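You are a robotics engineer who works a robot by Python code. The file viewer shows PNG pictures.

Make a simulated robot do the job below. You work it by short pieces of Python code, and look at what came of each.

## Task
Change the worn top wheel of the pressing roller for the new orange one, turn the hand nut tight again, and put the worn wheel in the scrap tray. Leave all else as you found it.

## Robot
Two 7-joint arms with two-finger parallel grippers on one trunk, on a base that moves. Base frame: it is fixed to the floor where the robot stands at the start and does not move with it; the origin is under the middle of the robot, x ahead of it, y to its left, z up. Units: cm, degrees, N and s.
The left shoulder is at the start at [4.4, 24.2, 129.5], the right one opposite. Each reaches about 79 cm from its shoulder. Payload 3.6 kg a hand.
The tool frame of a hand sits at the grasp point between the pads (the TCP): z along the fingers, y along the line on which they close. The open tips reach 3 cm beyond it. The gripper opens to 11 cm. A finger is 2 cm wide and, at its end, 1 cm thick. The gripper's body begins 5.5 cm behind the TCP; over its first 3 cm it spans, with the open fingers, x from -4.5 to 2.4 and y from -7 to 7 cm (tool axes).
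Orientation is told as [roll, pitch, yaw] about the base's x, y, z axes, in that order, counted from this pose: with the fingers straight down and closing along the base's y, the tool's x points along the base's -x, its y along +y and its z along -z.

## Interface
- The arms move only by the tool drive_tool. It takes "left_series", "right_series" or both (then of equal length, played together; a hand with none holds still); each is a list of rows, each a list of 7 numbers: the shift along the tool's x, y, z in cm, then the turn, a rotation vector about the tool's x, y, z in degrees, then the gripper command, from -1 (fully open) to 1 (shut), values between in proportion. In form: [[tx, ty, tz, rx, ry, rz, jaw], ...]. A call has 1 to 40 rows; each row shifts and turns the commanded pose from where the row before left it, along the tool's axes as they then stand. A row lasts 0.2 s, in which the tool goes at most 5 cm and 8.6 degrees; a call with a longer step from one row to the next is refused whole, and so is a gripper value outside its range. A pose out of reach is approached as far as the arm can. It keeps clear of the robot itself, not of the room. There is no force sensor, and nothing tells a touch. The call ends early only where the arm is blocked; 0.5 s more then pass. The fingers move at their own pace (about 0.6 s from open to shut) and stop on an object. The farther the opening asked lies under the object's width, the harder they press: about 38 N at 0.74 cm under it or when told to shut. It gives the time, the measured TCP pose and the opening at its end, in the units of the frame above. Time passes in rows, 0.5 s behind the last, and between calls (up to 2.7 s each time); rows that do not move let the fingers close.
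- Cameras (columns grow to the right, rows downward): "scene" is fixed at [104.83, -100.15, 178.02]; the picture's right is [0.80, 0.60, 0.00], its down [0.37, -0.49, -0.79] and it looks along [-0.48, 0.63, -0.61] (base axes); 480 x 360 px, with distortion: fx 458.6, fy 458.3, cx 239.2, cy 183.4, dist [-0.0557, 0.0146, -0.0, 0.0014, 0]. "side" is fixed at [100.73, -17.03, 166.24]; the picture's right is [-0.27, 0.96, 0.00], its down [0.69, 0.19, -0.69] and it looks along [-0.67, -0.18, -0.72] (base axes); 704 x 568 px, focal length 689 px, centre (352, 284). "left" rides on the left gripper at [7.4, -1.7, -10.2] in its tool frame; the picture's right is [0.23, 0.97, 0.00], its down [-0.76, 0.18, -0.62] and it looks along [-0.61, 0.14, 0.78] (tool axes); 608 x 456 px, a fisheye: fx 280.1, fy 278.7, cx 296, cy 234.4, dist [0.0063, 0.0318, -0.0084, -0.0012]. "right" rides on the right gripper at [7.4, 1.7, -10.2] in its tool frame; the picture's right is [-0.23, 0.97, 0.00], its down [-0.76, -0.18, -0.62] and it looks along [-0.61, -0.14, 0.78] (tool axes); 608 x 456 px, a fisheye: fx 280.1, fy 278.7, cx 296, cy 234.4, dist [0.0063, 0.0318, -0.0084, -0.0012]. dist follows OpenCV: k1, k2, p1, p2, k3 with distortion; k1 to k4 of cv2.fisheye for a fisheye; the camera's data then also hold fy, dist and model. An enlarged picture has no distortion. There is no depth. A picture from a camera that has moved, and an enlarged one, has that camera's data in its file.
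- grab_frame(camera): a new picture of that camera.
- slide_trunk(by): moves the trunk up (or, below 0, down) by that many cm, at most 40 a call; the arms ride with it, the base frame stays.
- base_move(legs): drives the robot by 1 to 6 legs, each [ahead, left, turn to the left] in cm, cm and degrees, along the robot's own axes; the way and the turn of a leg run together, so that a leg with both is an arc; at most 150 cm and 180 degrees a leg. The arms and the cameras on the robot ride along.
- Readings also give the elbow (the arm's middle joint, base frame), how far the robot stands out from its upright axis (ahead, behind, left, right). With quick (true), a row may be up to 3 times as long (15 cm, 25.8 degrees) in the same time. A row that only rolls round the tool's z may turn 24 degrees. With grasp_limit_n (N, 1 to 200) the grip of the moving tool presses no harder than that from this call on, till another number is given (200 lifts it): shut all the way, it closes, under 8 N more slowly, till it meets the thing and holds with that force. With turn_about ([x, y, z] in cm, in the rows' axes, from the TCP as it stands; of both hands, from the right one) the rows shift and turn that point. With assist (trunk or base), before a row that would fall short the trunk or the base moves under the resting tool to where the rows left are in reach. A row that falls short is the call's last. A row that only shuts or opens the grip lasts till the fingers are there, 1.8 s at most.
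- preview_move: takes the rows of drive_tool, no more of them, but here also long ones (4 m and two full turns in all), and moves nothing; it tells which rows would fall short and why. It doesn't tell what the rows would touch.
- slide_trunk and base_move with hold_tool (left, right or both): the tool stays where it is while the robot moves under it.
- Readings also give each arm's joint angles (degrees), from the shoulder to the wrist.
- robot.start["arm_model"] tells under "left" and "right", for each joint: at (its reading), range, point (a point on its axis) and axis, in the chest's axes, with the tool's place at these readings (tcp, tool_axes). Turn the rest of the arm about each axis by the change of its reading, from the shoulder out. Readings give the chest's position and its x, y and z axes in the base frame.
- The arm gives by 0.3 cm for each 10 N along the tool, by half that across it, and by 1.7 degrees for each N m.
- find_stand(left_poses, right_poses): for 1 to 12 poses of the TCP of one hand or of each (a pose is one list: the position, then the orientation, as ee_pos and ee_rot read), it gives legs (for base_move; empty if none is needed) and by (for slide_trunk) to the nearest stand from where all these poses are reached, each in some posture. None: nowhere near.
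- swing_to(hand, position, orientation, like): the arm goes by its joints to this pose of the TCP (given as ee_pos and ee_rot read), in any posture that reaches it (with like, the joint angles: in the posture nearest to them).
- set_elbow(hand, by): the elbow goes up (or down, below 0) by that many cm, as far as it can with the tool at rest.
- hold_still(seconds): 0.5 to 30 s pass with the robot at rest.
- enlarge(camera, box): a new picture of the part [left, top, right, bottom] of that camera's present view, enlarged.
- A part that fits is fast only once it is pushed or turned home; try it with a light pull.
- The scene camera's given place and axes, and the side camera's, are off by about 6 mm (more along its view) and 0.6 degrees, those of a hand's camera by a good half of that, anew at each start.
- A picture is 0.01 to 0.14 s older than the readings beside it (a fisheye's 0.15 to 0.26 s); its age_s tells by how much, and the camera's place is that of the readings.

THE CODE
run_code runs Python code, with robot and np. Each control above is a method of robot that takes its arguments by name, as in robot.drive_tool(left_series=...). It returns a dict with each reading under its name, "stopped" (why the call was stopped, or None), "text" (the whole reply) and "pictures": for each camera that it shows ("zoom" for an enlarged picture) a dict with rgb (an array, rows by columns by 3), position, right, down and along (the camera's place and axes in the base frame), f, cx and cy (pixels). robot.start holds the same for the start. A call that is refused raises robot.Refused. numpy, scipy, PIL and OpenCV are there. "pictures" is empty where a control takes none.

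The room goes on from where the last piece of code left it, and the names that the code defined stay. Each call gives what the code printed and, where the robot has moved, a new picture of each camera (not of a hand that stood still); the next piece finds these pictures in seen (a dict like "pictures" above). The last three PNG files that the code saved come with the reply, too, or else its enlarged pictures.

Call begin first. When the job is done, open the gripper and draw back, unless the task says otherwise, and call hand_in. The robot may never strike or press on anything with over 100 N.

Request:
begin()

```text
The code runs in /workdir/runs/start0.
clock: 0.0
left_ee_pos: [40.78, -5.33, 127.0]
left_ee_rot: [0.0, 0.0, 0.0]
left_finger_gap: 11.0
left_joint angles: [123.5, 1.6, -96.6, 80.2, -95.1, 109.4, -138.4]
left_elbow: [31.44, 22.21, 144.63]
right_ee_pos: [33.07, -32.79, 125.48]
right_ee_rot: [0.0, -0.1, 0.1]
right_finger_gap: 11.02
right_joint angles: [120.4, 73.2, -88.6, 123.9, 163.9, -137.3, 106.0]
right_elbow: [14.95, -52.9, 134.8]
trunk travel left (down, up): [-40.9, 35.4]
robot x, y, heading: [0.38, -0.08, -0.0]
stands out: [46.7, 27.0, 29.9, 59.8]
chest position: [2.45, -0.17, 129.57]
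chest axes: [[0.9977, 0.0, -0.0679], [0.0, 1.0, 0.0002], [0.0679, -0.0002, 0.9977]]
at 0 s; pictures: scene, right, left, side
```

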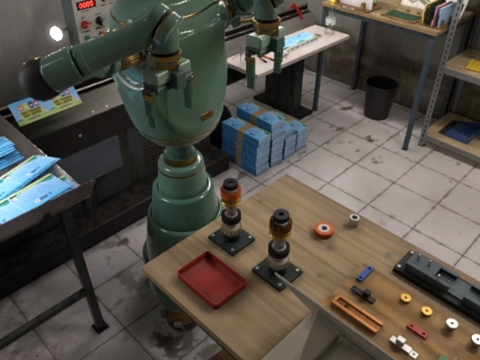

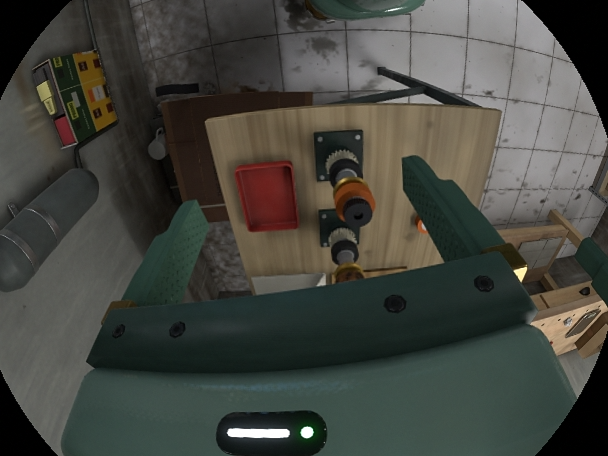

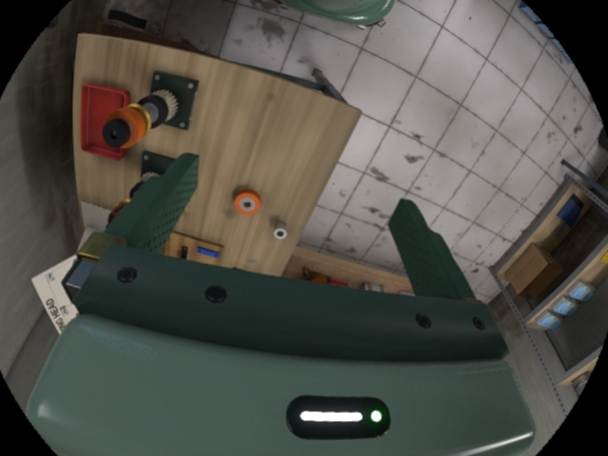

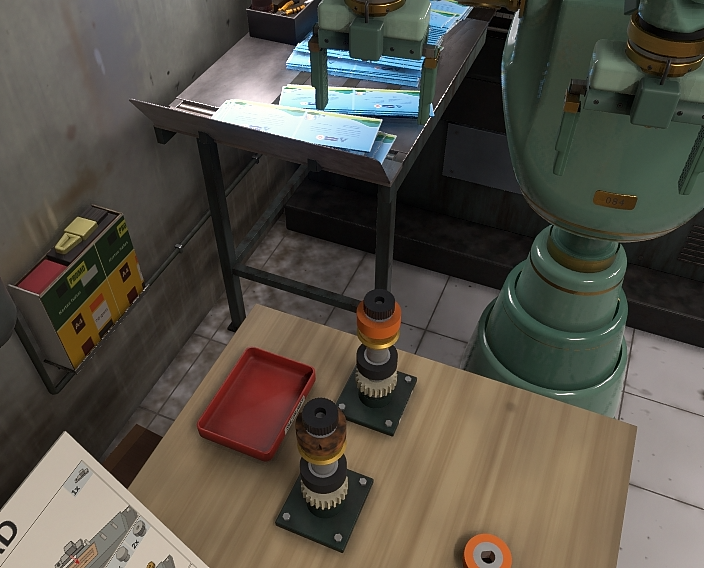

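```python
from PIL import Image
import cv2, json
print(robot.start.keys())
for k,v in robot.start.items():
    if k not in('pictures','text'): print(k,v)
for c,p in robot.start['pictures'].items(): print(c,{k:v for k,v in p.items() if k!='rgb'})
a=robot.enlarge(camera='side',box=[250,270,450,560])
b=robot.enlarge(camera='scene',box=[160,160,380,325])
c=robot.enlarge(camera='side',box=[0,400,250,568])
```

```text
dict_keys(['stopped', 'text', 'clock', 'left_ee_pos', 'left_ee_rot', 'left_finger_gap', 'left_joint angles', 'left_elbow', 'right_ee_pos', 'right_ee_rot', 'right_finger_gap', 'right_joint angles', 'right_elbow', 'trunk travel left (down, up)', 'robot x, y, heading', 'stands out', 'chest position', 'chest axes', 'pictures', 'arm_model'])
stopped None
clock 0.0
left_ee_pos [40.78, -5.33, 127.0]
left_ee_rot [0.0, 0.0, 0.0]
left_finger_gap 11.0
left_joint angles [123.5, 1.6, -96.6, 80.2, -95.1, 109.4, -138.4]
left_elbow [31.44, 22.21, 144.63]
right_ee_pos [33.07, -32.79, 125.48]
right_ee_rot [0.0, -0.1, 0.1]
right_finger_gap 11.02
right_joint angles [120.4, 73.2, -88.6, 123.9, 163.9, -137.3, 106.0]
right_elbow [14.95, -52.9, 134.8]
trunk travel left (down, up) [-40.9, 35.4]
robot x, y, heading [0.38, -0.08, -0.0]
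stands out [46.7, 27.0, 29.9, 59.8]
chest position [2.45, -0.17, 129.57]
chest axes [[0.9977, 0.0, -0.0679], [0.0, 1.0, 0.0002], [0.0679, -0.0002, 0.9977]]
arm_model {'left': {'at': [123.54, 1.64, -96.61, 80.21, -95.12, 109.45, -138.44], 'range': [[-66.0, 170.0], [-23.0, 147.0], [-147.0, 147.0], [2.0, 144.0], [-164.0, 164.0], [-164.0, 164.0], [-172.0, 172.0]], 'point': [[1.95, 17.39, 0.02], [1.95, 24.2, 0.02], [9.74, 24.47, 5.19], [28.19, 22.2, 17.03], [32.64, 13.8, 18.79], [37.1, -5.26, 19.09], [37.47, -5.27, 13.6]], 'axis': [[0.0, -1.0, 0.0002], [-0.5528, 0.0002, 0.8333], [-0.8329, -0.0288, -0.5526], [0.5464, 0.1149, -0.8296], [-0.2277, 0.9736, -0.0152], [0.539, 0.6482, 0.5379], [-0.068, 0.0002, 0.9977]], 'slides': [False, False, False, False, False, False, False], 'tcp': [38.39, -5.27, 0.14], 'tool_axes': [[-0.9977, -0.0002, -0.068], [-0.0002, 1.0, -0.0002], [0.068, -0.0002, -0.9977]]}, 'right': {'at': [120.37, 73.23, -88.58, 123.92, 163.86, -137.29, 106.04], 'range': [[-66.0, 170.0], [-23.0, 147.0], [-147.0, 147.0], [2.0, 144.0], [-164.0, 164.0], [-164.0, 164.0], [-172.0, 172.0]], 'point': [[1.94, -17.34, 0.03], [1.94, -24.14, 0.03], [4.27, -33.11, 1.4], [12.08, -53.18, 6.06], [18.94, -47.89, 10.35], [29.44, -32.74, 16.97], [29.82, -32.75, 11.49]], 'axis': [[0.0, -1.0, 0.0002], [0.5059, -0.0002, -0.8626], [0.2488, -0.9575, 0.1462], [-0.5262, -0.007, 0.8503], [0.5359, 0.7737, 0.338], [0.8646, 0.2403, -0.4412], [0.0699, -0.0015, -0.9976]], 'slides': [False, False, False, False, False, False, False], 'tcp': [30.77, -32.77, -1.98], 'tool_axes': [[-0.9976, -0.0021, -0.0699], [-0.002, 1.0, -0.0016], [0.0699, -0.0015, -0.9976]]}}
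scene {'position': array([ 104.83, -100.15,  178.02]), 'right': array([0.7971, 0.6038, 0.    ]), 'down': array([ 0.37  , -0.4884, -0.7903]), 'along': array([-0.4772,  0.6299, -0.6128]), 'f': 458.6, 'cx': 239.2, 'cy': 183.4, 'fy': 458.3, 'dist': array([-0.0557,  0.0146, -0.    ,  0.0014,  0.    ]), 'model': 'radial', 'age_s': 0.101}
right {'position': array([ 25.7 , -31.12, 135.59]), 'right': array([ 2.265e-01,  9.740e-01, -2.000e-04]), 'down': array([ 0.7599, -0.1766,  0.6256]), 'along': array([ 0.6093, -0.1418, -0.7802]), 'f': 280.1, 'cx': 296.0, 'cy': 234.4, 'fy': 278.7, 'dist': array([ 0.0063,  0.0318, -0.0084, -0.0012]), 'model': 'fisheye', 'age_s': 0.204}
left {'position': array([ 33.56,  -6.95, 137.31]), 'right': array([-2.268e-01,  9.739e-01,  2.000e-04]), 'down': array([0.7624, 0.1774, 0.6223]), 'along': array([ 0.606 ,  0.1413, -0.7828]), 'f': 280.1, 'cx': 296.0, 'cy': 234.4, 'fy': 278.7, 'dist': array([ 0.0063,  0.0318, -0.0084, -0.0012]), 'model': 'fisheye', 'age_s': 0.239}
side {'position': array([100.73, -17.03, 166.24]), 'right': array([-0.2664,  0.9639,  0.    ]), 'down': array([ 0.6944,  0.1919, -0.6935]), 'along': array([-0.6685, -0.1848, -0.7204]), 'f': 689.3, 'cx': 352.0, 'cy': 284.0, 'age_s': 0.075}
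at 0 s; pictures: 002_zoom.png, 003_zoom.png, 004_zoom.png
```

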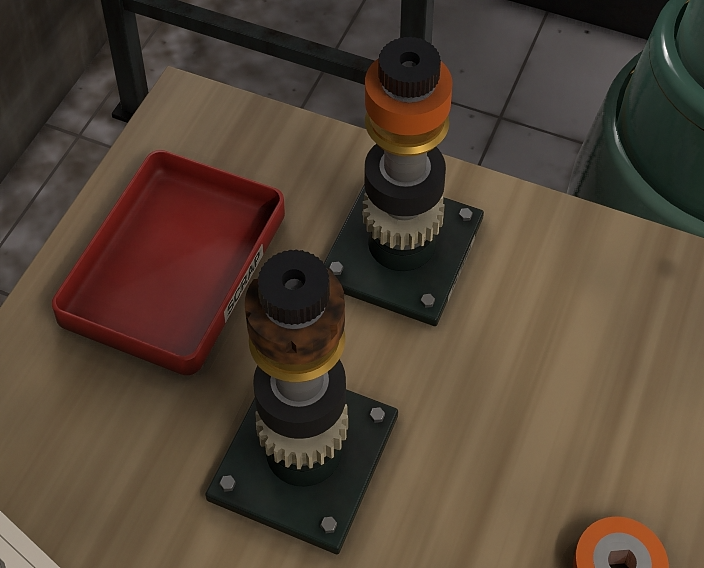

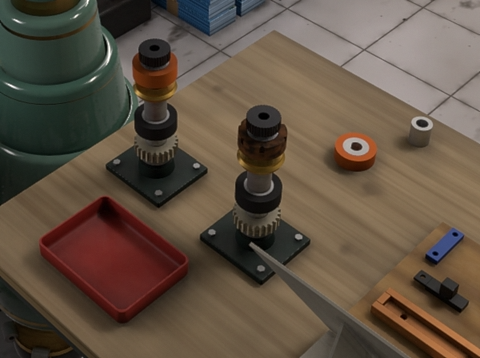

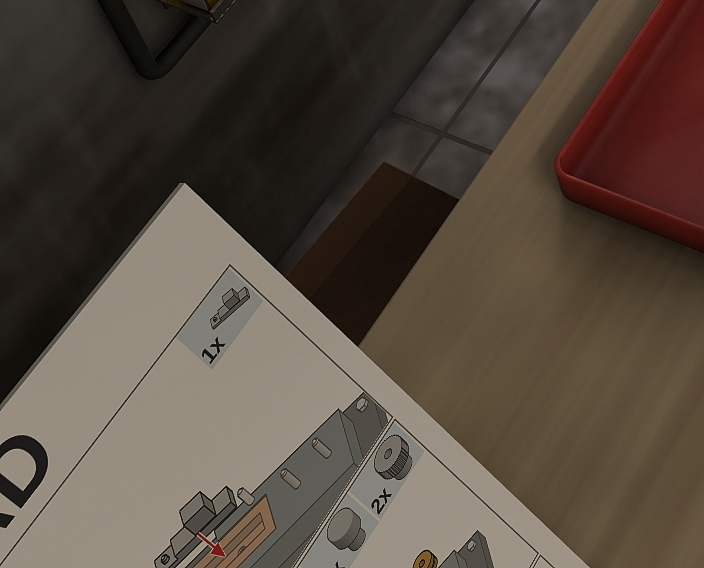

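```python
a=robot.enlarge(camera='side',box=[265,385,385,485])
b=robot.enlarge(camera='side',box=[430,490,550,568])
c=robot.enlarge(camera='scene',box=[235,195,335,295])
for r in (a,b,c): print({k:v for k,v in r['pictures']['zoom'].items() if k!='rgb'})
```

```text
{'position': array([100.73, -17.03, 166.24]), 'right': array([-0.2664,  0.9639,  0.    ]), 'down': array([ 0.6944,  0.1919, -0.6935]), 'along': array([-0.6685, -0.1848, -0.7204]), 'f': 3915.4, 'cx': 505.4, 'cy': -573.7, 'age_s': 0.075}
{'position': array([100.73, -17.03, 166.24]), 'right': array([-0.2664,  0.9639,  0.    ]), 'down': array([ 0.6944,  0.1919, -0.6935]), 'along': array([-0.6685, -0.1848, -0.7204]), 'f': 4044.1, 'cx': -457.6, 'cy': -1098.1, 'age_s': 0.075}
{'position': array([ 104.83, -100.15,  178.02]), 'right': array([0.7971, 0.6038, 0.    ]), 'down': array([ 0.37  , -0.4884, -0.7903]), 'along': array([-0.4772,  0.6299, -0.6128]), 'f': 1633.4, 'cx': 76.0, 'cy': -41.5, 'age_s': 0.101}
at 0 s; pictures: 005_zoom.png, 006_zoom.png, 007_zoom.png
```

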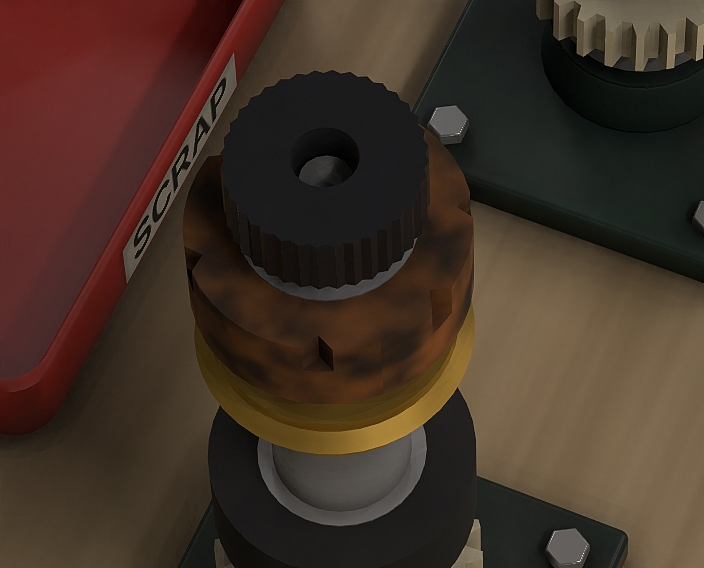

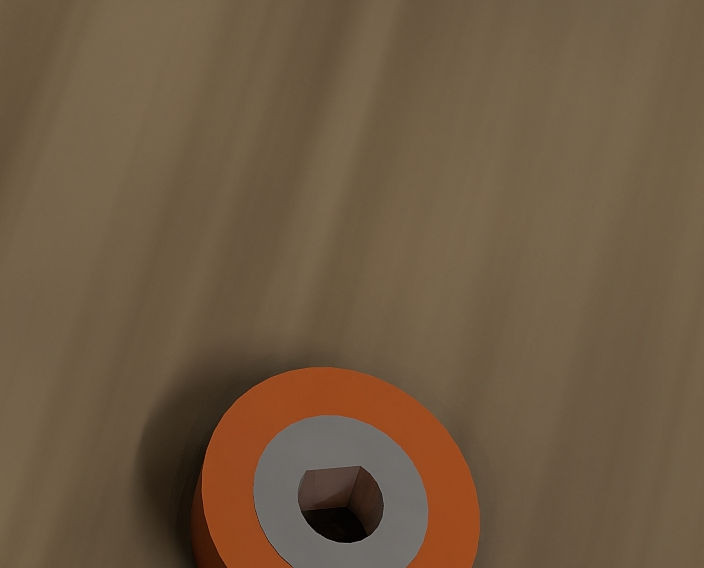

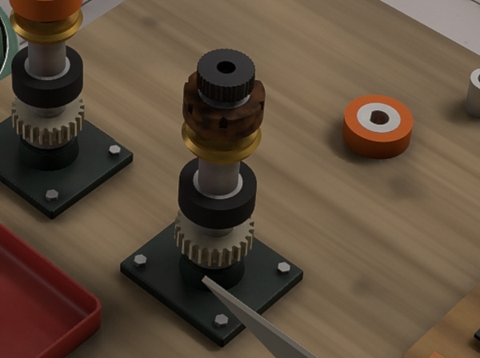

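```python
from scipy.spatial.transform import Rotation as Rot
np.set_printoptions(precision=2,suppress=True)
def ray(p,u,v):
    f=p['f'];fy=p.get('fy',f);m=p.get('model')
    K=np.array([[f,0,p['cx']],[0,fy,p['cy']],[0,0,1.]])
    pt=np.array([[[u,v]]],float)
    if m=='fisheye': x,y=cv2.fisheye.undistortPoints(pt,K,np.array(p['dist'],float))[0,0]
    elif m=='radial': x,y=cv2.undistortPoints(pt,K,np.array(p['dist'],float))[0,0]
    else: x,y=(u-p['cx'])/f,(v-p['cy'])/fy
    d=x*np.array(p['right'])+y*np.array(p['down'])+np.array(p['along'])
    return np.array(p['position'],float),d/np.linalg.norm(d)
def proj(p,P):
    P=np.atleast_2d(np.array(P,float))-p['position']
    c=np.stack([P@p['right'],P@p['down'],P@p['along']],1)
    f=p['f'];fy=p.get('fy',f);m=p.get('model')
    K=np.array([[f,0,p['cx']],[0,fy,p['cy']],[0,0,1.]])
    if m=='fisheye': return cv2.fisheye.projectPoints(c[None],np.zeros(3),np.zeros(3),K,np.array(p['dist'],float))[0][0]
    if m=='radial': return cv2.projectPoints(c,np.zeros(3),np.zeros(3),K,np.array(p['dist'],float))[0][:,0]
    return np.stack([c[:,0]/c[:,2]*f+p['cx'],c[:,1]/c[:,2]*fy+p['cy']],1)
def tri(*rs):
    A=np.zeros((3,3));b=np.zeros(3)
    for o,d in rs:
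        M=np.eye(3)-np.outer(d,d);A+=M;b+=M@o
    P=np.linalg.solve(A,b)
    return P,[round(float(np.linalg.norm(np.cross(P-o,d))),2) for o,d in rs]
def onz(p,u,v,z):
    o,d=ray(p,u,v);return o+d*(z-o[2])/d[2]
S0=robot.start['pictures']
za,zb,zc=[r['pictures']['zoom'] for r in (a,b,c)]
print('nut top',tri(ray(za,325,157),ray(zc,226,67)))
print('new wheel',tri(ray(zb,341,503),ray(zc,379,117),ray(S0['left'],248,204)))
print('near nut',tri(ray(S0['side'],379,300),ray(S0['scene'],230.5,183),ray(S0['left'],115,133),ray(S0['right'],359,214)))
print('bolt',tri(ray(za,567,546),ray(zc,284,267)))
print('tray c1',tri(ray(S0['side'],251,348),ray(S0['scene'],178,271),ray(S0['right'],237,164)))
print('tray c2',tri(ray(S0['side'],315,368),ray(S0['scene'],208,252),ray(S0['right'],293,162)))
print('tray c3',tri(ray(S0['side'],270,455),ray(S0['scene'],246,281),ray(S0['right'],298,228)))
print('tray c4',tri(ray(S0['side'],198,427),ray(S0['scene'],215,304),ray(S0['right'],247,232)))
print('table c',tri(ray(S0['side'],637,427),ray(S0['scene'],286,175),ray(S0['left'],361,110)))
print('table c',tri(ray(S0['side'],258,305),ray(S0['scene'],144,266),ray(S0['left'],78,34)))
print('card corner',tri(ray(S0['side'],66,432),ray(S0['scene'],275,271)))
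print('spacer',tri(ray(S0['left'],280,233),ray(S0['scene'],355,217)))
```

```text
nut top (array([ 64.23, -30.48, 107.1 ]), [0.13, 0.13])
new wheel (array([ 66.14, -10.04,  88.27]), [0.7, 0.57, 0.42])
near nut (array([ 46.99, -27.95, 106.33]), [0.67, 0.3, 0.45, 0.18])
bolt (array([ 65.22, -26.84,  89.3 ]), [3.75, 3.75])
tray c1 (array([ 44.34, -47.01,  88.05]), [0.72, 0.44, 0.53])
tray c2 (array([ 46.07, -36.94,  88.44]), [0.7, 0.38, 0.58])
tray c3 (array([ 60.57, -38.91,  88.75]), [0.16, 0.17, 0.12])
tray c4 (array([ 59.1 , -49.42,  88.97]), [0.17, 0.08, 0.23])
table c (array([42.33,  7.01, 86.23]), [0.66, 0.79, 0.45])
table c (array([ 34.71, -50.04,  86.23]), [0.48, 0.35, 0.35])
card corner (array([ 75.56, -50.42, 112.87]), [0.06, 0.06])
spacer (array([71.75, -1.48, 88.97]), [0.37, 0.37])
at 0 s; pictures: none, as the robot has not moved
```

```python
R0=np.diag([-1.,1,-1])
def RM(rpy): return Rot.from_euler('xyz',rpy,degrees=True).as_matrix()@R0
def RPY(R): return Rot.from_matrix(R@R0.T).as_euler('xyz',degrees=True)
ST={k:v for k,v in robot.start.items()}
JAW={'left':-1,'right':-1}
def upd(r,show=True):
    for k,v in r.items():
        if k not in('pictures',): ST[k]=v
    if show:
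        print('t',r.get('clock'),'stopped',r.get('stopped'))
        for h in('left','right'):
            if h+'_ee_pos' in r: print(' ',h,r[h+'_ee_pos'],r[h+'_ee_rot'],'gap',r[h+'_finger_gap'],'J',r[h+'_joint angles'],'el',r[h+'_elbow'])
    return r
def pose(h): return np.array(ST[h+'_ee_pos'],float),RM(ST[h+'_ee_rot'])
def rows_between(p0,Ra,p1,Rb,jaw,step=3.,astep=7.,n=None):
    rv=Rot.from_matrix(Ra.T@Rb).as_rotvec()
    if n is None: n=int(max(1,np.ceil(np.linalg.norm(p1-p0)/step),np.ceil(np.degrees(np.linalg.norm(rv))/astep)))
    rows=[];R=Ra.copy()
    for i in range(n):
        d=R.T@((p1-p0)/n)
        rows.append([*map(float,d),*map(float,np.degrees(rv/n)),float(jaw)])
        R=R@Rot.from_rotvec(rv/n).as_matrix()
    return rows
def plan(h,wps,jaw=None,step=3.,astep=7.):
    p,R=pose(h);rows=[]
    if jaw is None: jaw=JAW[h]
    for pos,rot in wps:
        p1=p if pos is None else np.array(pos,float)
        R1=R if rot is None else (RM(rot) if np.ndim(rot)==1 else rot)
        rows+=rows_between(p,R,p1,R1,jaw,step,astep);p,R=p1,R1
    return rows
def drive(h,rows,show=True,**kw):
    for i in range(0,len(rows),40):
        r=upd(robot.drive_tool(**{h+'_series':rows[i:i+40]},**kw),show and i+40>=len(rows))
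        JAW[h]=rows[min(i+39,len(rows)-1)][6]
        if r['stopped']: print('STOPPED',r['stopped']);break
    return r
def go(h,pos=None,rot=None,jaw=None,step=3.,astep=7.,show=True,**kw):
    return drive(h,plan(h,[(pos,rot)],jaw,step,astep),show,**kw)
def prev(h,wps):
    print(robot.preview_move(**{h+'_series':plan(h,wps,step=8,astep=20)})['text'])
prev('right',[([64,-30.5,120],[0,0,0]),([64,-30.5,105],None)])
prev('left',[([62,-10,110],[0,0,0]),([66,-10,88],None)])
print(robot.find_stand(right_poses=[[64.2,-30.5,106,0,0,0],[64.2,-30.5,106,0,0,90],[64.2,-30.5,106,0,0,-90],[64.2,-30.5,116,0,0,0],[66,-10,88,0,0,0],[52,-43,90,0,0,0]])['text'])
a=robot.enlarge(camera='right',box=[230,0,530,225])
a=robot.enlarge(camera='scene',box=[240,180,480,360])
```

```text
every row is in reach
left hand would fall short: row 3, 4, 5, 6, 7 (row 3: joint 2, 7 at its end (1 is at the shoulder); short by 2.8 cm and 0.0 degrees; no clear posture reaches the last pose from here; it does with the base 10.0 cm ahead and 0.0 to the left and the trunk moved by -30.0; with assist the robot looks for a place from which the rows are in reach)
legs: [[15.0, 0.0, 0.0]]
by: -10.0
at 0 s; pictures: scene, side, 011_zoom.png, 012_zoom.png
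```

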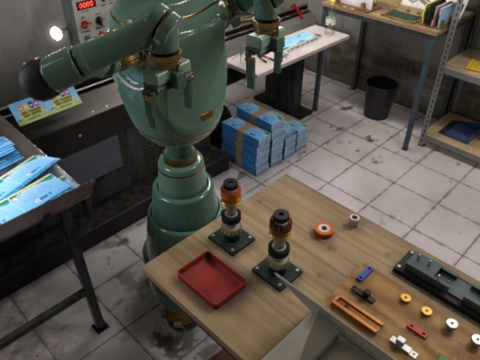

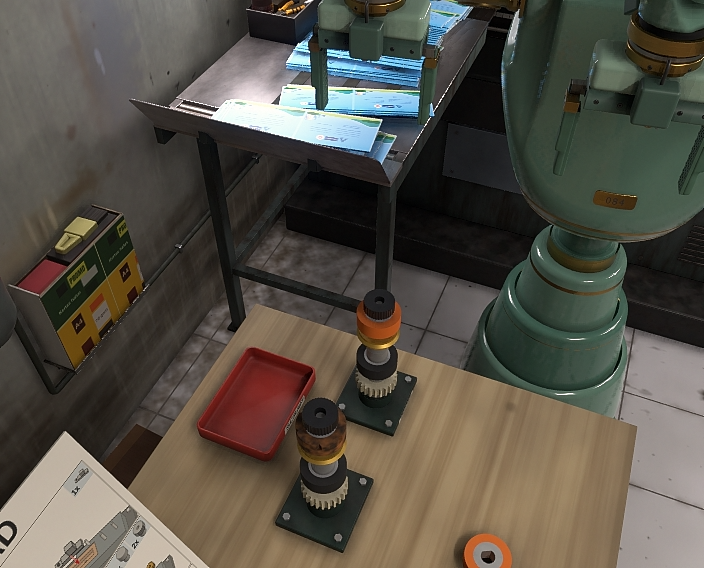

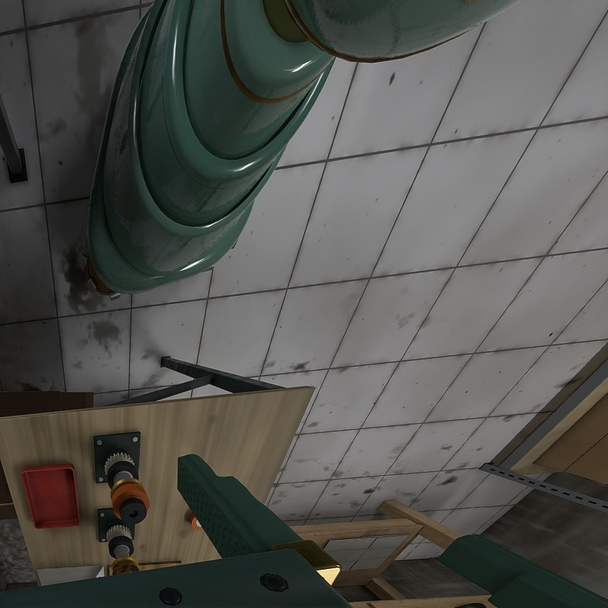

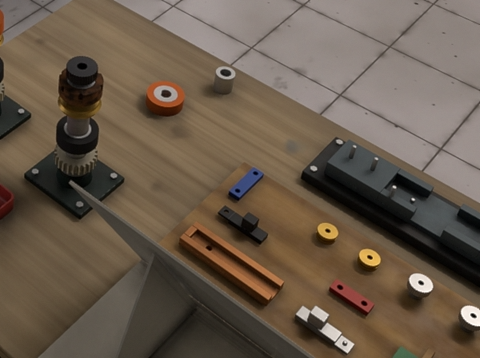

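```python
print('leg foot',onz(S0['right'],381,70,0),onz(S0['left'],317,73,0))
print('leg 2',onz(S0['right'],158,92,0),onz(S0['left'],106,15,0))
print('paper table corner',tri(ray(S0['side'],389,186),ray(S0['scene'],93,181)))
print('paper table leg foot',onz(S0['scene'],100,328,0), onz(S0['side'],235,328,0))
print('brown thing', onz(S0['right'],312,93,0),onz(S0['right'],312,93,30),onz(S0['right'],160,101,0),onz(S0['right'],160,101,30))
print('robot wheel',onz(S0['scene'],178,328,0))
print('card',tri(ray(S0['side'],66,432),ray(S0['scene'],275,271),ray(S0['left'],32,280)))
for c in S0: Image.fromarray(S0[c]['rgb']).resize((S0[c]['rgb'].shape[1]*2,S0[c]['rgb'].shape[0]*2),Image.LANCZOS).save(f's0_{c}.png') if c!='side' else None
```

```text
leg foot [44.41  5.18  0.  ] [44.04  5.52  0.  ]
leg 2 [  27.17 -101.96    0.  ] [  26.64 -104.03    0.  ]
paper table corner (array([  0.58, -37.26,  89.11]), [2.0, 2.0])
paper table leg foot [-19.49 -40.77   0.  ] [-25.14 -90.11   0.  ]
brown thing [ 50.04 -29.09   0.  ] [ 44.66 -29.54  30.  ] [  31.94 -102.81    0.  ] [ 30.56 -86.94  30.  ]
robot wheel [  8.61 -19.06   0.  ]
card (array([ 75.54, -50.33, 112.69]), [0.16, 0.11, 0.18])
at 0 s; pictures: s0_scene.png, s0_right.png, s0_left.png
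```

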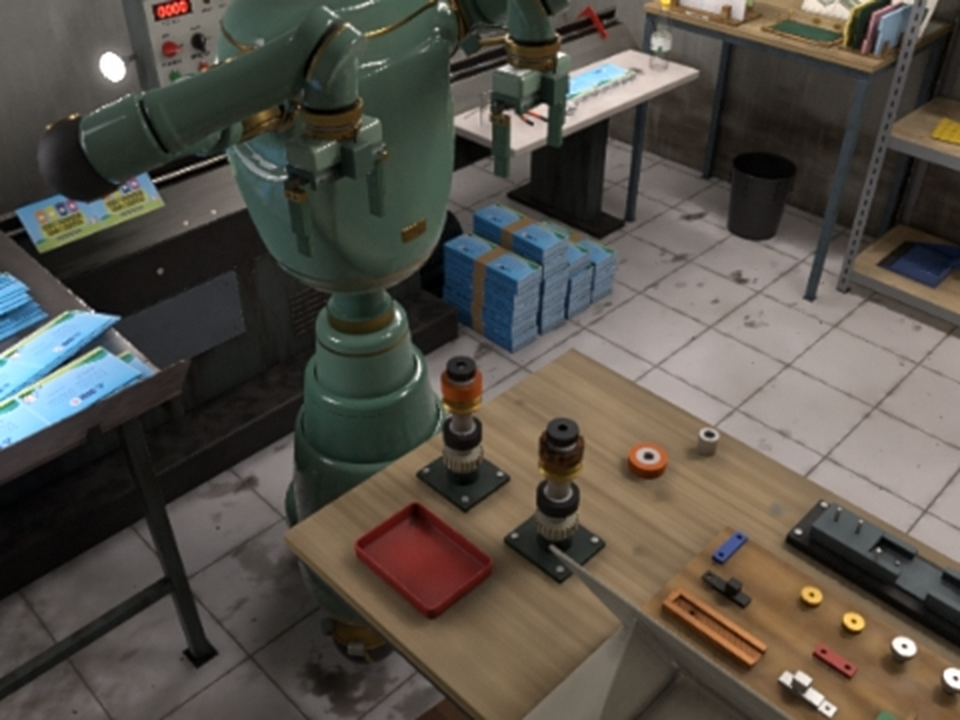

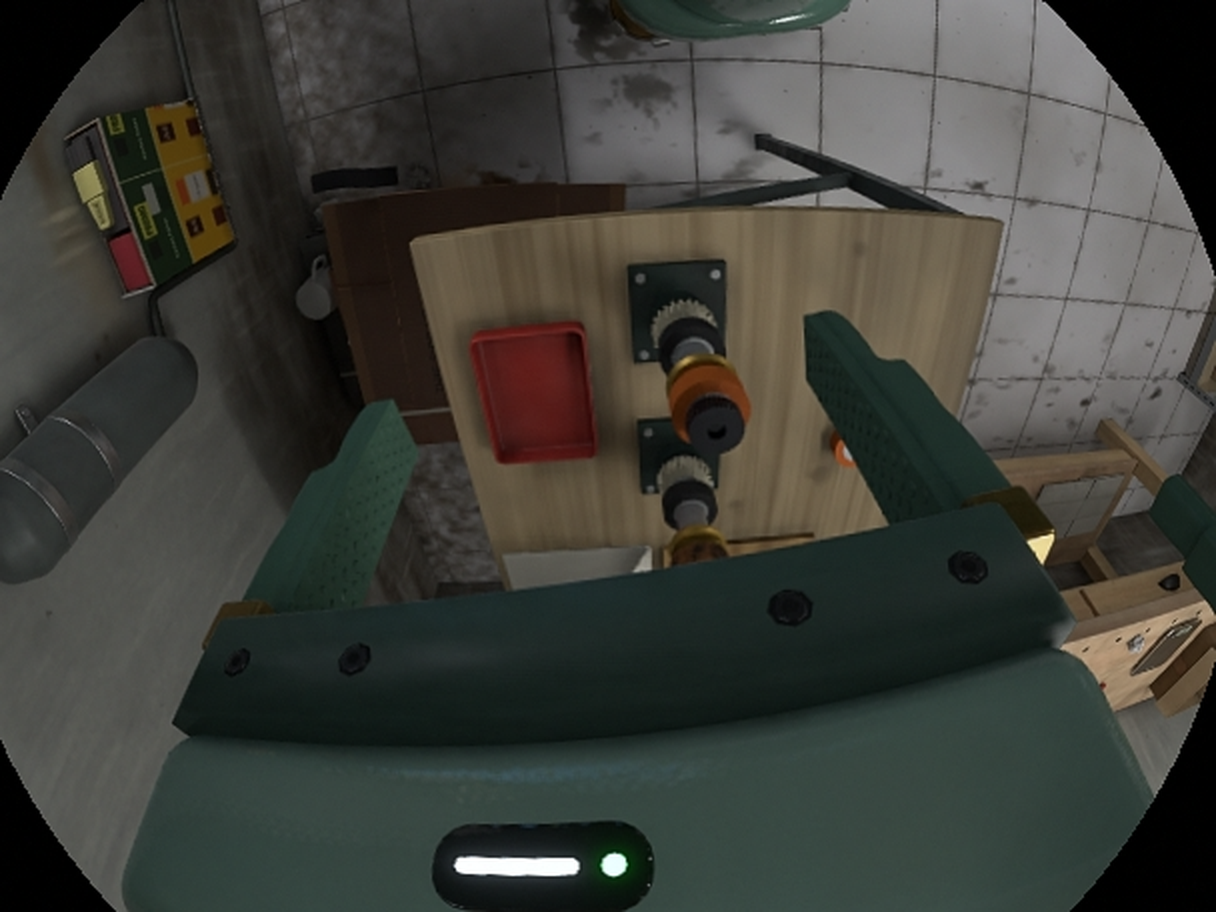

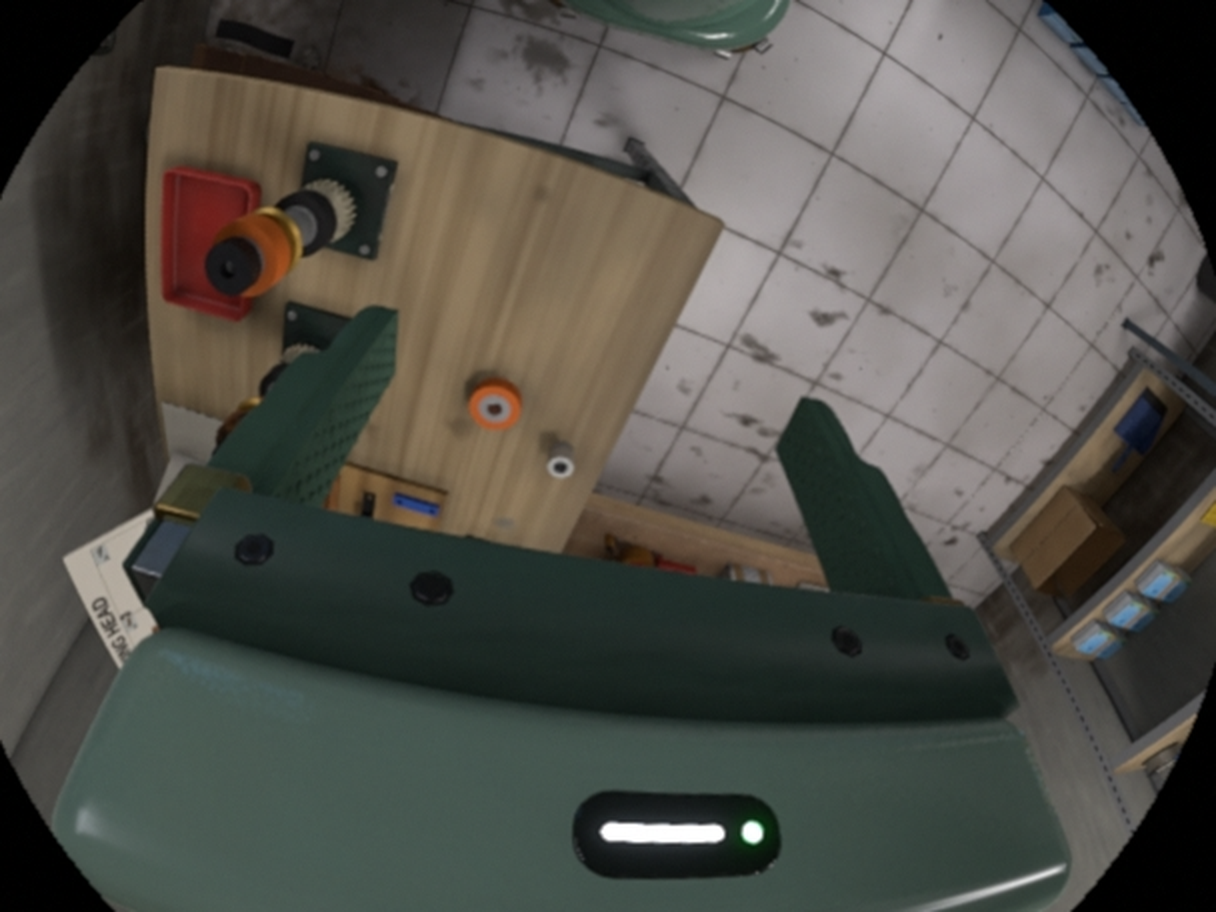

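```python
for z in (0,10,25,40): print(z,onz(S0['right'],360,19,z),onz(S0['left'],365,25,z))
RP=[[64.2,-30.5,107,0,0,0],[64.2,-30.5,107,0,0,90],[64.2,-30.5,107,0,0,-90],[64.2,-30.5,118,0,0,0],[66,-10,88.5,0,0,0],[52,-43,90,0,0,0]]
for yaw in (-45,-60,-75):
    print(yaw,robot.find_stand(right_poses=RP,left_poses=[[64.2,-30.5,95,0,-70,yaw],[64.2-10*np.cos(np.radians(yaw)),-30.5-10*np.sin(np.radians(yaw)),99,0,-70,yaw]])['text'])
AM=robot.start['arm_model']
def fk(h,q,chest=None):
    m=AM[h];T=np.eye(4);pts=[]
    for i in range(7):
        ax=np.array(m['axis'][i]);ax/=np.linalg.norm(ax);p=np.array(m['point'][i])
        pts.append(T[:3,:3]@p+T[:3,3])
        R=Rot.from_rotvec(ax*np.radians(q[i]-m['at'][i])).as_matrix()
        A=np.eye(4);A[:3,:3]=R;A[:3,3]=p-R@p;T=T@A
    P=T[:3,:3]@np.array(m['tcp'])+T[:3,3];R=T[:3,:3]@np.array(m['tool_axes']).T
    if chest is None: chest=(np.array(ST['chest position']),np.array(ST['chest axes']).T)
    c,C=chest
    return c+C@P,C@R,[c+C@x for x in pts]
for h in('left','right'):
    P,R,pts=fk(h,ST[h+'_joint angles']);print(P,RPY(R),np.array(pts))
```

```text
0 [19.12 -0.72  0.  ] [15.41 20.63  0.  ]
10 [19.61 -2.96 10.  ] [16.74 18.62 10.  ]
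25 [20.34 -6.33 25.  ] [18.72 15.61 25.  ]
40 [21.06 -9.69 40.  ] [20.7  12.59 40.  ]
-45 legs: [[15.0, -7.5, 0.0]]
by: -10.0
-60 legs: [[22.5, -15.0, 0.0]]
by: -10.0
-75 legs: [[22.5, -15.0, 0.0]]
by: -10.0
[ 40.75  -5.48 127.07] [-0.03  0.02 -0.  ] [[  4.4   17.22 129.46]
 [  4.4   24.03 129.46]
 [ 12.52  24.29 134.09]
 [ 31.74  22.   144.63]
 [ 36.3   13.6  146.08]
 [ 40.76  -5.46 146.07]
 [ 40.75  -5.47 140.57]]
[ 33.02 -32.93 125.51] [-0.07 -0.1   0.18] [[  4.39 -17.51 129.46]
 [  4.39 -24.31 129.46]
 [  6.81 -33.28 130.67]
 [ 14.92 -53.35 134.8 ]
 [ 22.06 -48.05 138.61]
 [ 32.98 -32.9  144.51]
 [ 32.99 -32.91 139.01]]
at 0 s; pictures: scene, side
```

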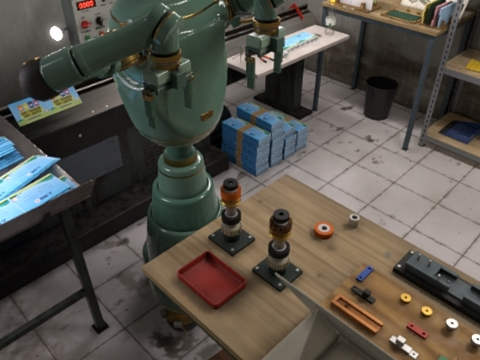

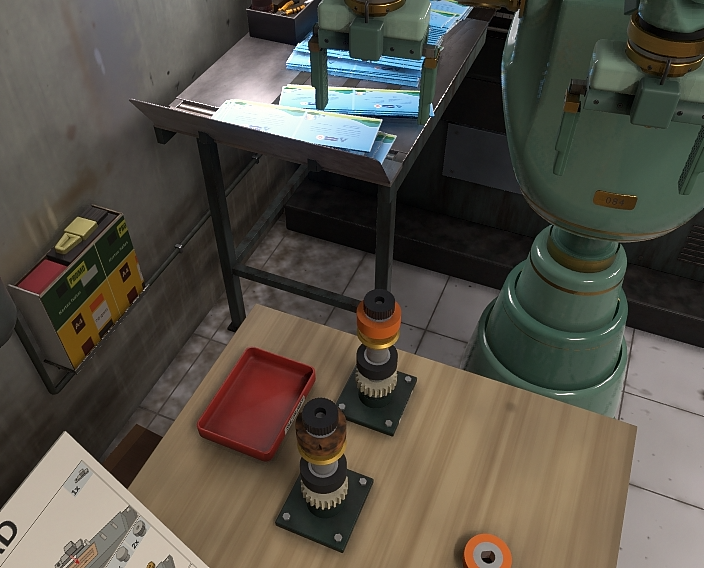

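```python
r=upd(robot.base_move(legs=[[13,-12,0]]));print(r['text'])
```

```text
t 2.2 stopped None
  left [53.94, -16.77, 126.93] [-0.1, -0.1, 0.2] gap 11.0 J [123.5, 1.7, -96.6, 80.2, -95.1, 109.4, -138.5] el [44.67, 10.71, 144.49]
  right [46.22, -44.29, 125.52] [-0.1, -0.1, 0.3] gap 11.02 J [120.3, 73.2, -88.6, 123.9, 163.8, -137.2, 106.0] el [28.07, -64.86, 134.84]
clock: 2.2
left_ee_pos: [53.94, -16.77, 126.93]
left_ee_rot: [-0.1, -0.1, 0.2]
left_finger_gap: 11.0
left_joint angles: [123.5, 1.7, -96.6, 80.2, -95.1, 109.4, -138.5]
left_elbow: [44.67, 10.71, 144.49]
right_ee_pos: [46.22, -44.29, 125.52]
right_ee_rot: [-0.1, -0.1, 0.3]
right_finger_gap: 11.02
right_joint angles: [120.3, 73.2, -88.6, 123.9, 163.8, -137.2, 106.0]
right_elbow: [28.07, -64.86, 134.84]
trunk travel left (down, up): [-40.9, 35.4]
robot x, y, heading: [13.08, -11.99, 0.1]
stands out: [46.7, 31.1, 29.9, 59.8]
chest position: [15.53, -11.62, 129.56]
chest axes: [[0.9977, 0.0031, -0.0674], [-0.0031, 1.0, -0.0001], [0.0674, 0.0003, 0.9977]]
at 2 s; pictures: scene, right, left, side
```

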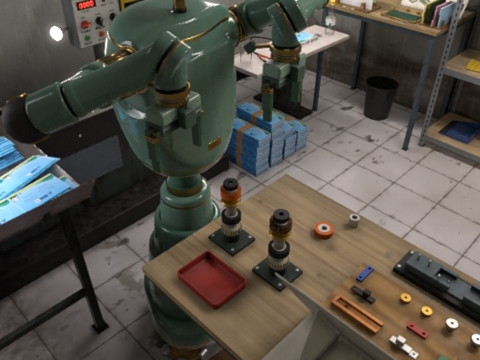

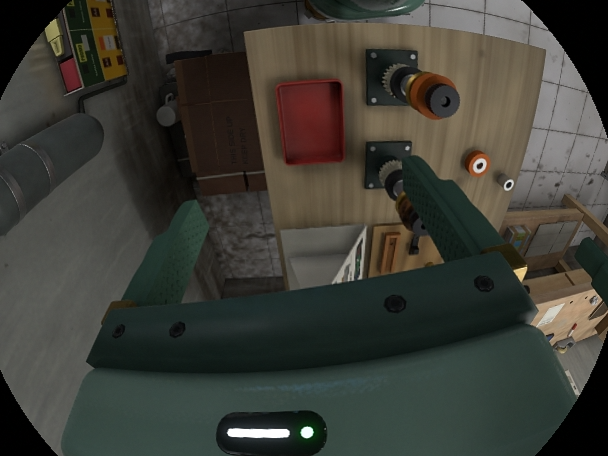

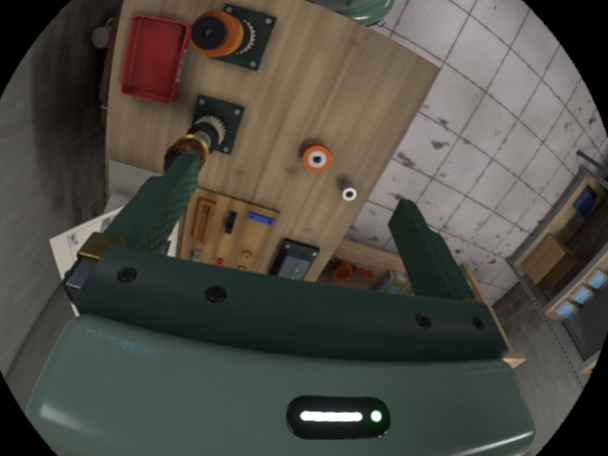

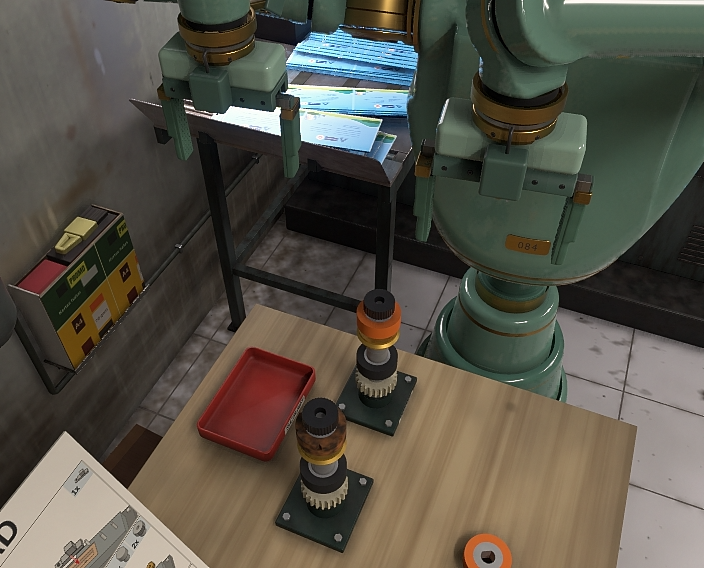

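```python
from scipy.optimize import least_squares
def chest(dz=0): return (np.array(ST['chest position'])+[0,0,dz],np.array(ST['chest axes']).T)
def ik(h,pos,rot,q0,dz=0,w=0.02):
    rg=np.array(AM[h]['range']);R=RM(rot);ch=chest(dz);mid=rg.mean(1);half=(rg[:,1]-rg[:,0])/2
    def f(q):
        P,Rq,_=fk(h,q,ch)
        return np.r_[P-pos,np.degrees(Rot.from_matrix(R.T@Rq).as_rotvec())*0.3,w*10*((q-mid)/half)**3]
    s=least_squares(f,np.clip(q0,rg[:,0]+1,rg[:,1]-1),bounds=(rg[:,0],rg[:,1]),max_nfev=60)
    return s.x,np.linalg.norm(s.fun[:6]),fk(h,s.x,ch)[2]
def iks(h,pos,rot,dz=0,n=14):
    rg=np.array(AM[h]['range']);out=[];rs=np.random.RandomState(0)
    for i in range(n):
        q,e,pts=ik(h,np.array(pos,float),rot,rs.uniform(rg[:,0],rg[:,1]),dz)
        if e<0.3 and not any(np.abs(q-o).max()<12 for o in out):
            out.append(q);print('  ',np.round(q),'el',pts[3],'wr',pts[5])
for dz in(0,-10):
    print('dz',dz);print('nut');iks('right',[64.2,-30.5,107],[0,0,0],dz)
    print('wheel');iks('right',[66,-10,88.5],[0,0,0],dz)
    print('hold');iks('left',[64.2,-30.5,95],[0,-70,-55],dz)
```

```text
dz 0
nut
   [ 103.   34. -110.   89. -108.   90. -154.] el [ 44.79 -50.86 132.87] wr [ 64.19 -30.5  126.  ]
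   [  88.   36.  -87.   89.  120. -108.   87.] el [ 44.42 -51.63 126.66] wr [ 64.2 -30.5 126. ]
wheel
   [  74.  -10. -106.   34. -113.   80. -155.] el [ 45.78 -27.48 118.65] wr [ 65.98 -10.   107.5 ]
   [ 50. -23. -12.  37. 141. 105. 172.] el [ 40.17 -22.93 111.97] wr [ 65.84 -10.29 107.58]
   [ 65. -10. -77.  34.  87. -91.  71.] el [ 44.45 -27.55 115.63] wr [ 65.99 -10.01 107.5 ]
hold
   [  43.   -4.  -68.   63. -164.   18. -170.] el [ 37.92   7.73 106.27] wr [ 53.99 -15.86 101.49]
   [ 50.  -2. -79.  63.   8. -16.  48.] el [ 40.15   8.64 108.26] wr [ 53.95 -15.88 101.49]
dz -10
nut
   [ 114.   34. -109.   88. -104.  101. -161.] el [ 43.63 -50.76 128.22] wr [ 64.19 -30.5  126.  ]
   [  83.   31.  -61.   88. -161.  147.  172.] el [ 45.3  -49.78 115.55] wr [ 64.2 -30.5 126. ]
   [ 103.   36.  -92.   88.  135. -115.   90.] el [ 44.34 -51.44 123.75] wr [ 64.2 -30.5 126. ]
wheel
   [  88.   -3. -107.   54. -110.   87. -149.] el [ 48.35 -31.49 115.57] wr [ 65.99 -10.   107.5 ]
   [ 53. -21. -20.  54. 133. 134. 159.] el [ 41.03 -23.78 102.51] wr [ 65.99 -10.   107.5 ]
   [  75.   -2.  -80.   54.  102. -105.   88.] el [ 47.17 -31.85 110.02] wr [ 66.  -10.  107.5]
   [  68.   -4.  -66.   54.   93. -115.   89.] el [ 45.99 -30.93 107.22] wr [ 66.  -10.  107.5]
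hold
   [ 59.   2. -78.  80.  25. -33.  49.] el [ 43.38  11.05 101.99] wr [ 53.95 -15.88 101.49]
at 2 s; pictures: none, as the robot has not moved
```

```python
r=upd(robot.slide_trunk(by=-10))
r=go('left',[62,-6,112],[0,0,0])
r=go('right',[64.2,-30.5,117],[0,0,0])
```

```text
t 4.0 stopped None
  left [53.89, -16.72, 117.13] [-0.1, -0.1, 0.2] gap 11.0 J [130.3, 2.7, -97.1, 86.1, -91.1, 106.1, -133.0] el [46.8, 11.68, 135.88]
  right [46.23, -44.24, 115.56] [-0.1, -0.2, 0.3] gap 11.02 J [142.5, 75.8, -105.9, 128.7, 163.8, -131.9, 102.8] el [28.31, -65.34, 125.85]
t 5.6 stopped None
  left [62.0, -6.14, 112.02] [-0.1, 0.0, 0.2] gap 11.0 J [124.7, 16.9, -105.8, 87.4, -95.6, 101.7, -145.9] el [47.63, 19.11, 132.5]
  right [46.33, -44.3, 115.42] [0.0, -0.1, 0.3] gap 11.02 J [142.4, 75.8, -105.8, 128.7, 163.8, -131.8, 102.7] el [28.31, -65.34, 125.85]
t 7.8 stopped None
  left [62.01, -6.17, 112.04] [-0.1, -0.1, 0.2] gap 11.0 J [124.8, 16.8, -105.8, 87.4, -95.6, 101.7, -145.9] el [47.63, 19.11, 132.5]
  right [64.12, -30.23, 117.03] [-0.1, 0.0, 0.3] gap 11.02 J [126.2, 34.7, -101.1, 88.0, 152.9, -118.7, 92.2] el [44.11, -50.96, 131.66]
at 8 s; pictures: scene, right, left, side
```

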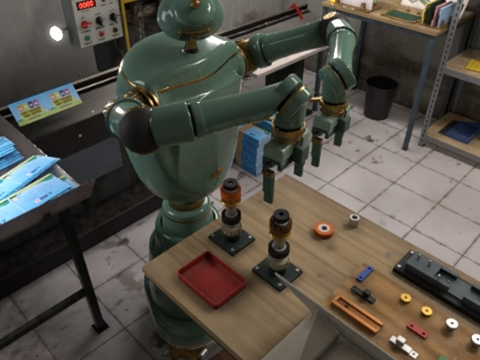

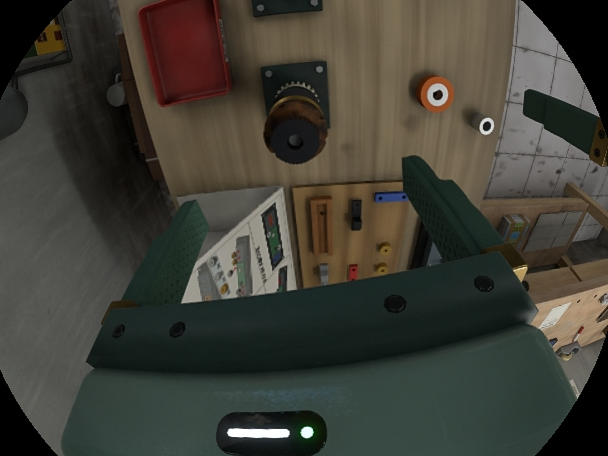

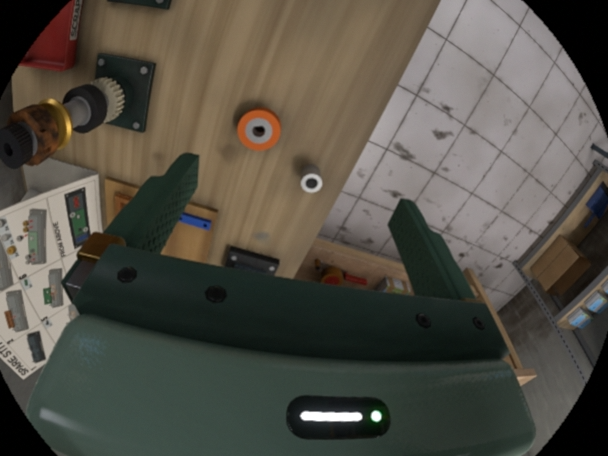

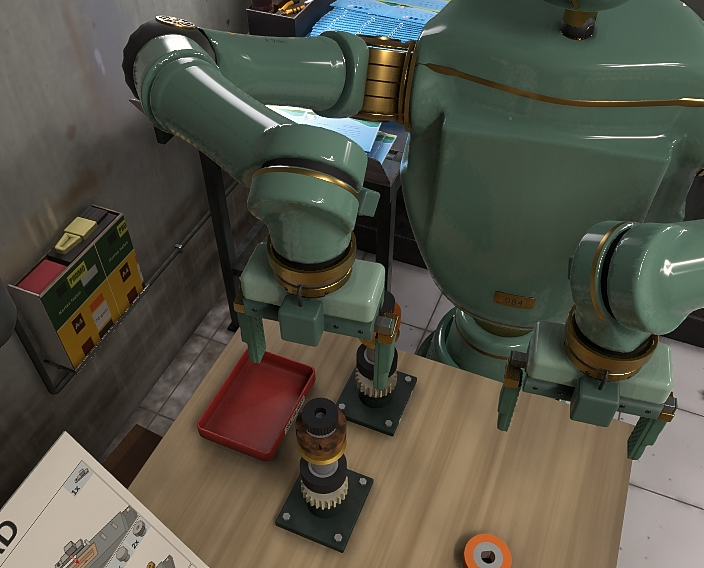

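```python
def zoom(cam,P,half=40,save=None):
    p=robot.grab_frame(camera=cam)['pictures'][cam]
    u,v=proj(p,P)[0];H,W=p['rgb'].shape[:2]
    box=[int(max(0,u-half)),int(max(0,v-half)),int(min(W,u+half)),int(min(H,v+half))]
    z=robot.enlarge(camera=cam,box=box)['pictures']['zoom']
    z['tool']={h:pose(h) for h in('left','right')}
    if save: Image.fromarray(z['rgb']).save(save)
    return z
z1=zoom('right',[64.2,-30.5,105],50,'a.png')
z2=zoom('left',[64.2,-30.5,99],75,'b.png')
z3=zoom('left',[66,-10,88],40,'c.png')
for z in (z1,z2,z3): print({k:v for k,v in z.items() if k not in('rgb','tool')},z['rgb'].shape)
```

```text
{'position': array([ 56.7 , -28.5 , 127.15]), 'right': array([ 0.22,  0.97, -0.  ]), 'down': array([ 0.76, -0.17,  0.62]), 'along': array([ 0.61, -0.14, -0.78]), 'f': 1466.9, 'cx': 327.6, 'cy': 843.7, 'age_s': 0.224} (608, 608, 3)
{'position': array([ 54.74,  -7.85, 122.2 ]), 'right': array([-0.23,  0.97,  0.  ]), 'down': array([0.76, 0.18, 0.62]), 'along': array([ 0.61,  0.14, -0.78]), 'f': 304.4, 'cx': 652.7, 'cy': 652.7, 'age_s': 0.226} (608, 608, 3)
{'position': array([ 54.74,  -7.85, 122.2 ]), 'right': array([-0.23,  0.97,  0.  ]), 'down': array([0.76, 0.18, 0.62]), 'along': array([ 0.61,  0.14, -0.78]), 'f': 1739.1, 'cx': 570.2, 'cy': 1023.1, 'age_s': 0.226} (608, 608, 3)
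at 8 s; pictures: a.png, b.png, c.png
```

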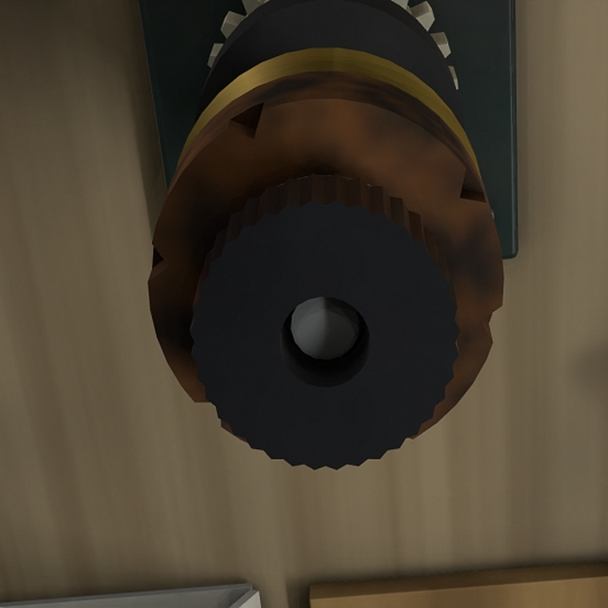

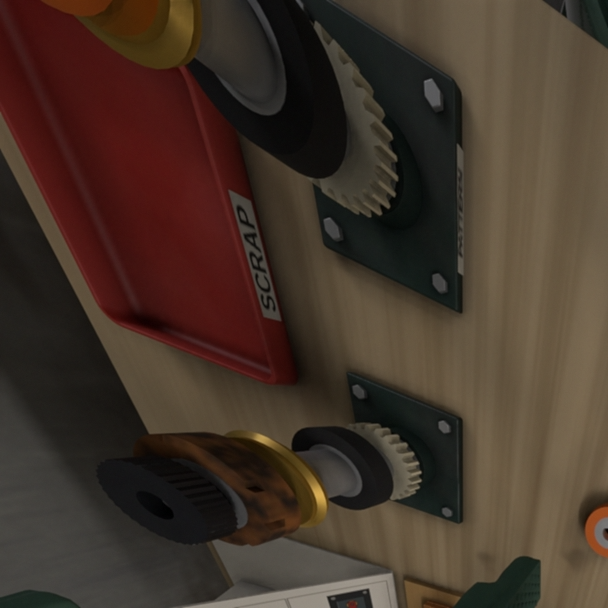

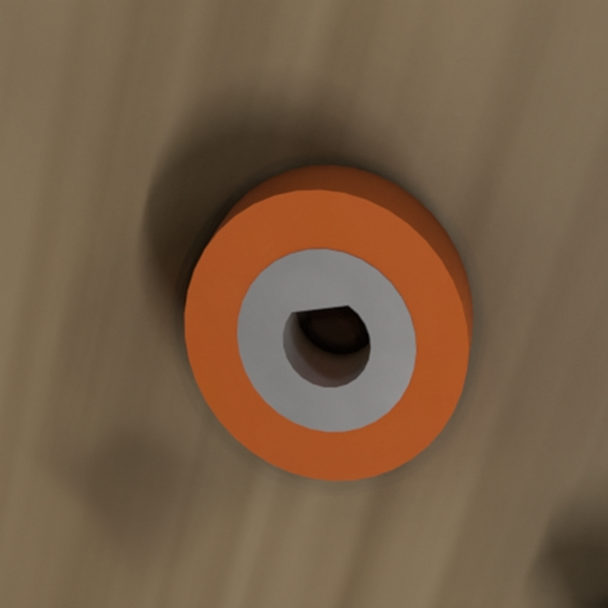

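```python
r=go('left',[60,2,113],[0,0,0],show=False)
CAL=[z1]
def turn(h,deg,jaw=None,per=20,dz=0.,show=False,**kw):
    # deg: yaw (ccw from above) for a downward hand; dz up
    n=int(np.ceil(abs(deg)/per));j=JAW[h] if jaw is None else jaw
    return drive(h,[[0,0,-dz/n,0,0,-deg/n,j]]*n,show,**kw)
for d in(-75,165,90,70):
    turn('right',d,show=True)
    CAL.append(zoom('right',[64.2,-30.5,105],50))
Image.fromarray(np.vstack([np.hstack([CAL[1]['rgb'],CAL[2]['rgb']]),np.hstack([CAL[3]['rgb'],CAL[4]['rgb']])])).save('a.png')
```

```text
t 10.9 stopped None
  left [60.0, 1.89, 112.87] [0.3, 0.2, -0.2] gap 11.0 J [128.9, 31.0, -108.0, 99.7, -96.4, 103.1, -149.4] el [44.81, 26.35, 133.33]
  right [64.16, -30.47, 116.9] [0.0, 0.2, -75.1] gap 11.02 J [139.4, 30.9, -121.6, 88.0, 157.0, -102.4, 152.7] el [42.0, -49.5, 136.9]
t 13.2 stopped None
  left [60.01, 1.91, 112.88] [0.3, 0.2, -0.2] gap 11.0 J [128.6, 31.0, -108.0, 99.7, -96.5, 102.9, -149.3] el [44.69, 26.57, 133.12]
  right [64.22, -30.59, 116.97] [-0.1, 0.0, 90.4] gap 11.02 J [110.8, 35.3, -78.7, 88.1, 154.0, -139.7, 19.2] el [46.5, -51.33, 126.1]
t 14.7 stopped None
  left [59.83, 2.05, 112.81] [0.3, 0.2, -0.2] gap 11.0 J [129.0, 31.1, -107.6, 99.7, -96.6, 103.6, -149.6] el [44.59, 26.43, 132.92]
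  right [64.01, -30.44, 116.95] [0.0, 0.0, -179.8] gap 11.02 J [113.8, 35.3, -82.1, 87.9, 154.3, -136.9, -73.0] el [46.24, -51.4, 126.99]
t 16.2 stopped None
  left [59.86, 1.98, 112.98] [0.3, 0.1, -0.2] gap 11.0 J [130.2, 31.0, -108.1, 99.6, -95.8, 103.5, -149.7] el [44.54, 26.69, 132.91]
  right [64.05, -30.49, 117.07] [0.1, 0.0, -109.9] gap 11.02 J [112.8, 35.0, -79.5, 87.9, 155.8, -140.3, -139.7] el [46.69, -51.28, 126.32]
at 16 s; pictures: scene, right, left, side, a.png
```

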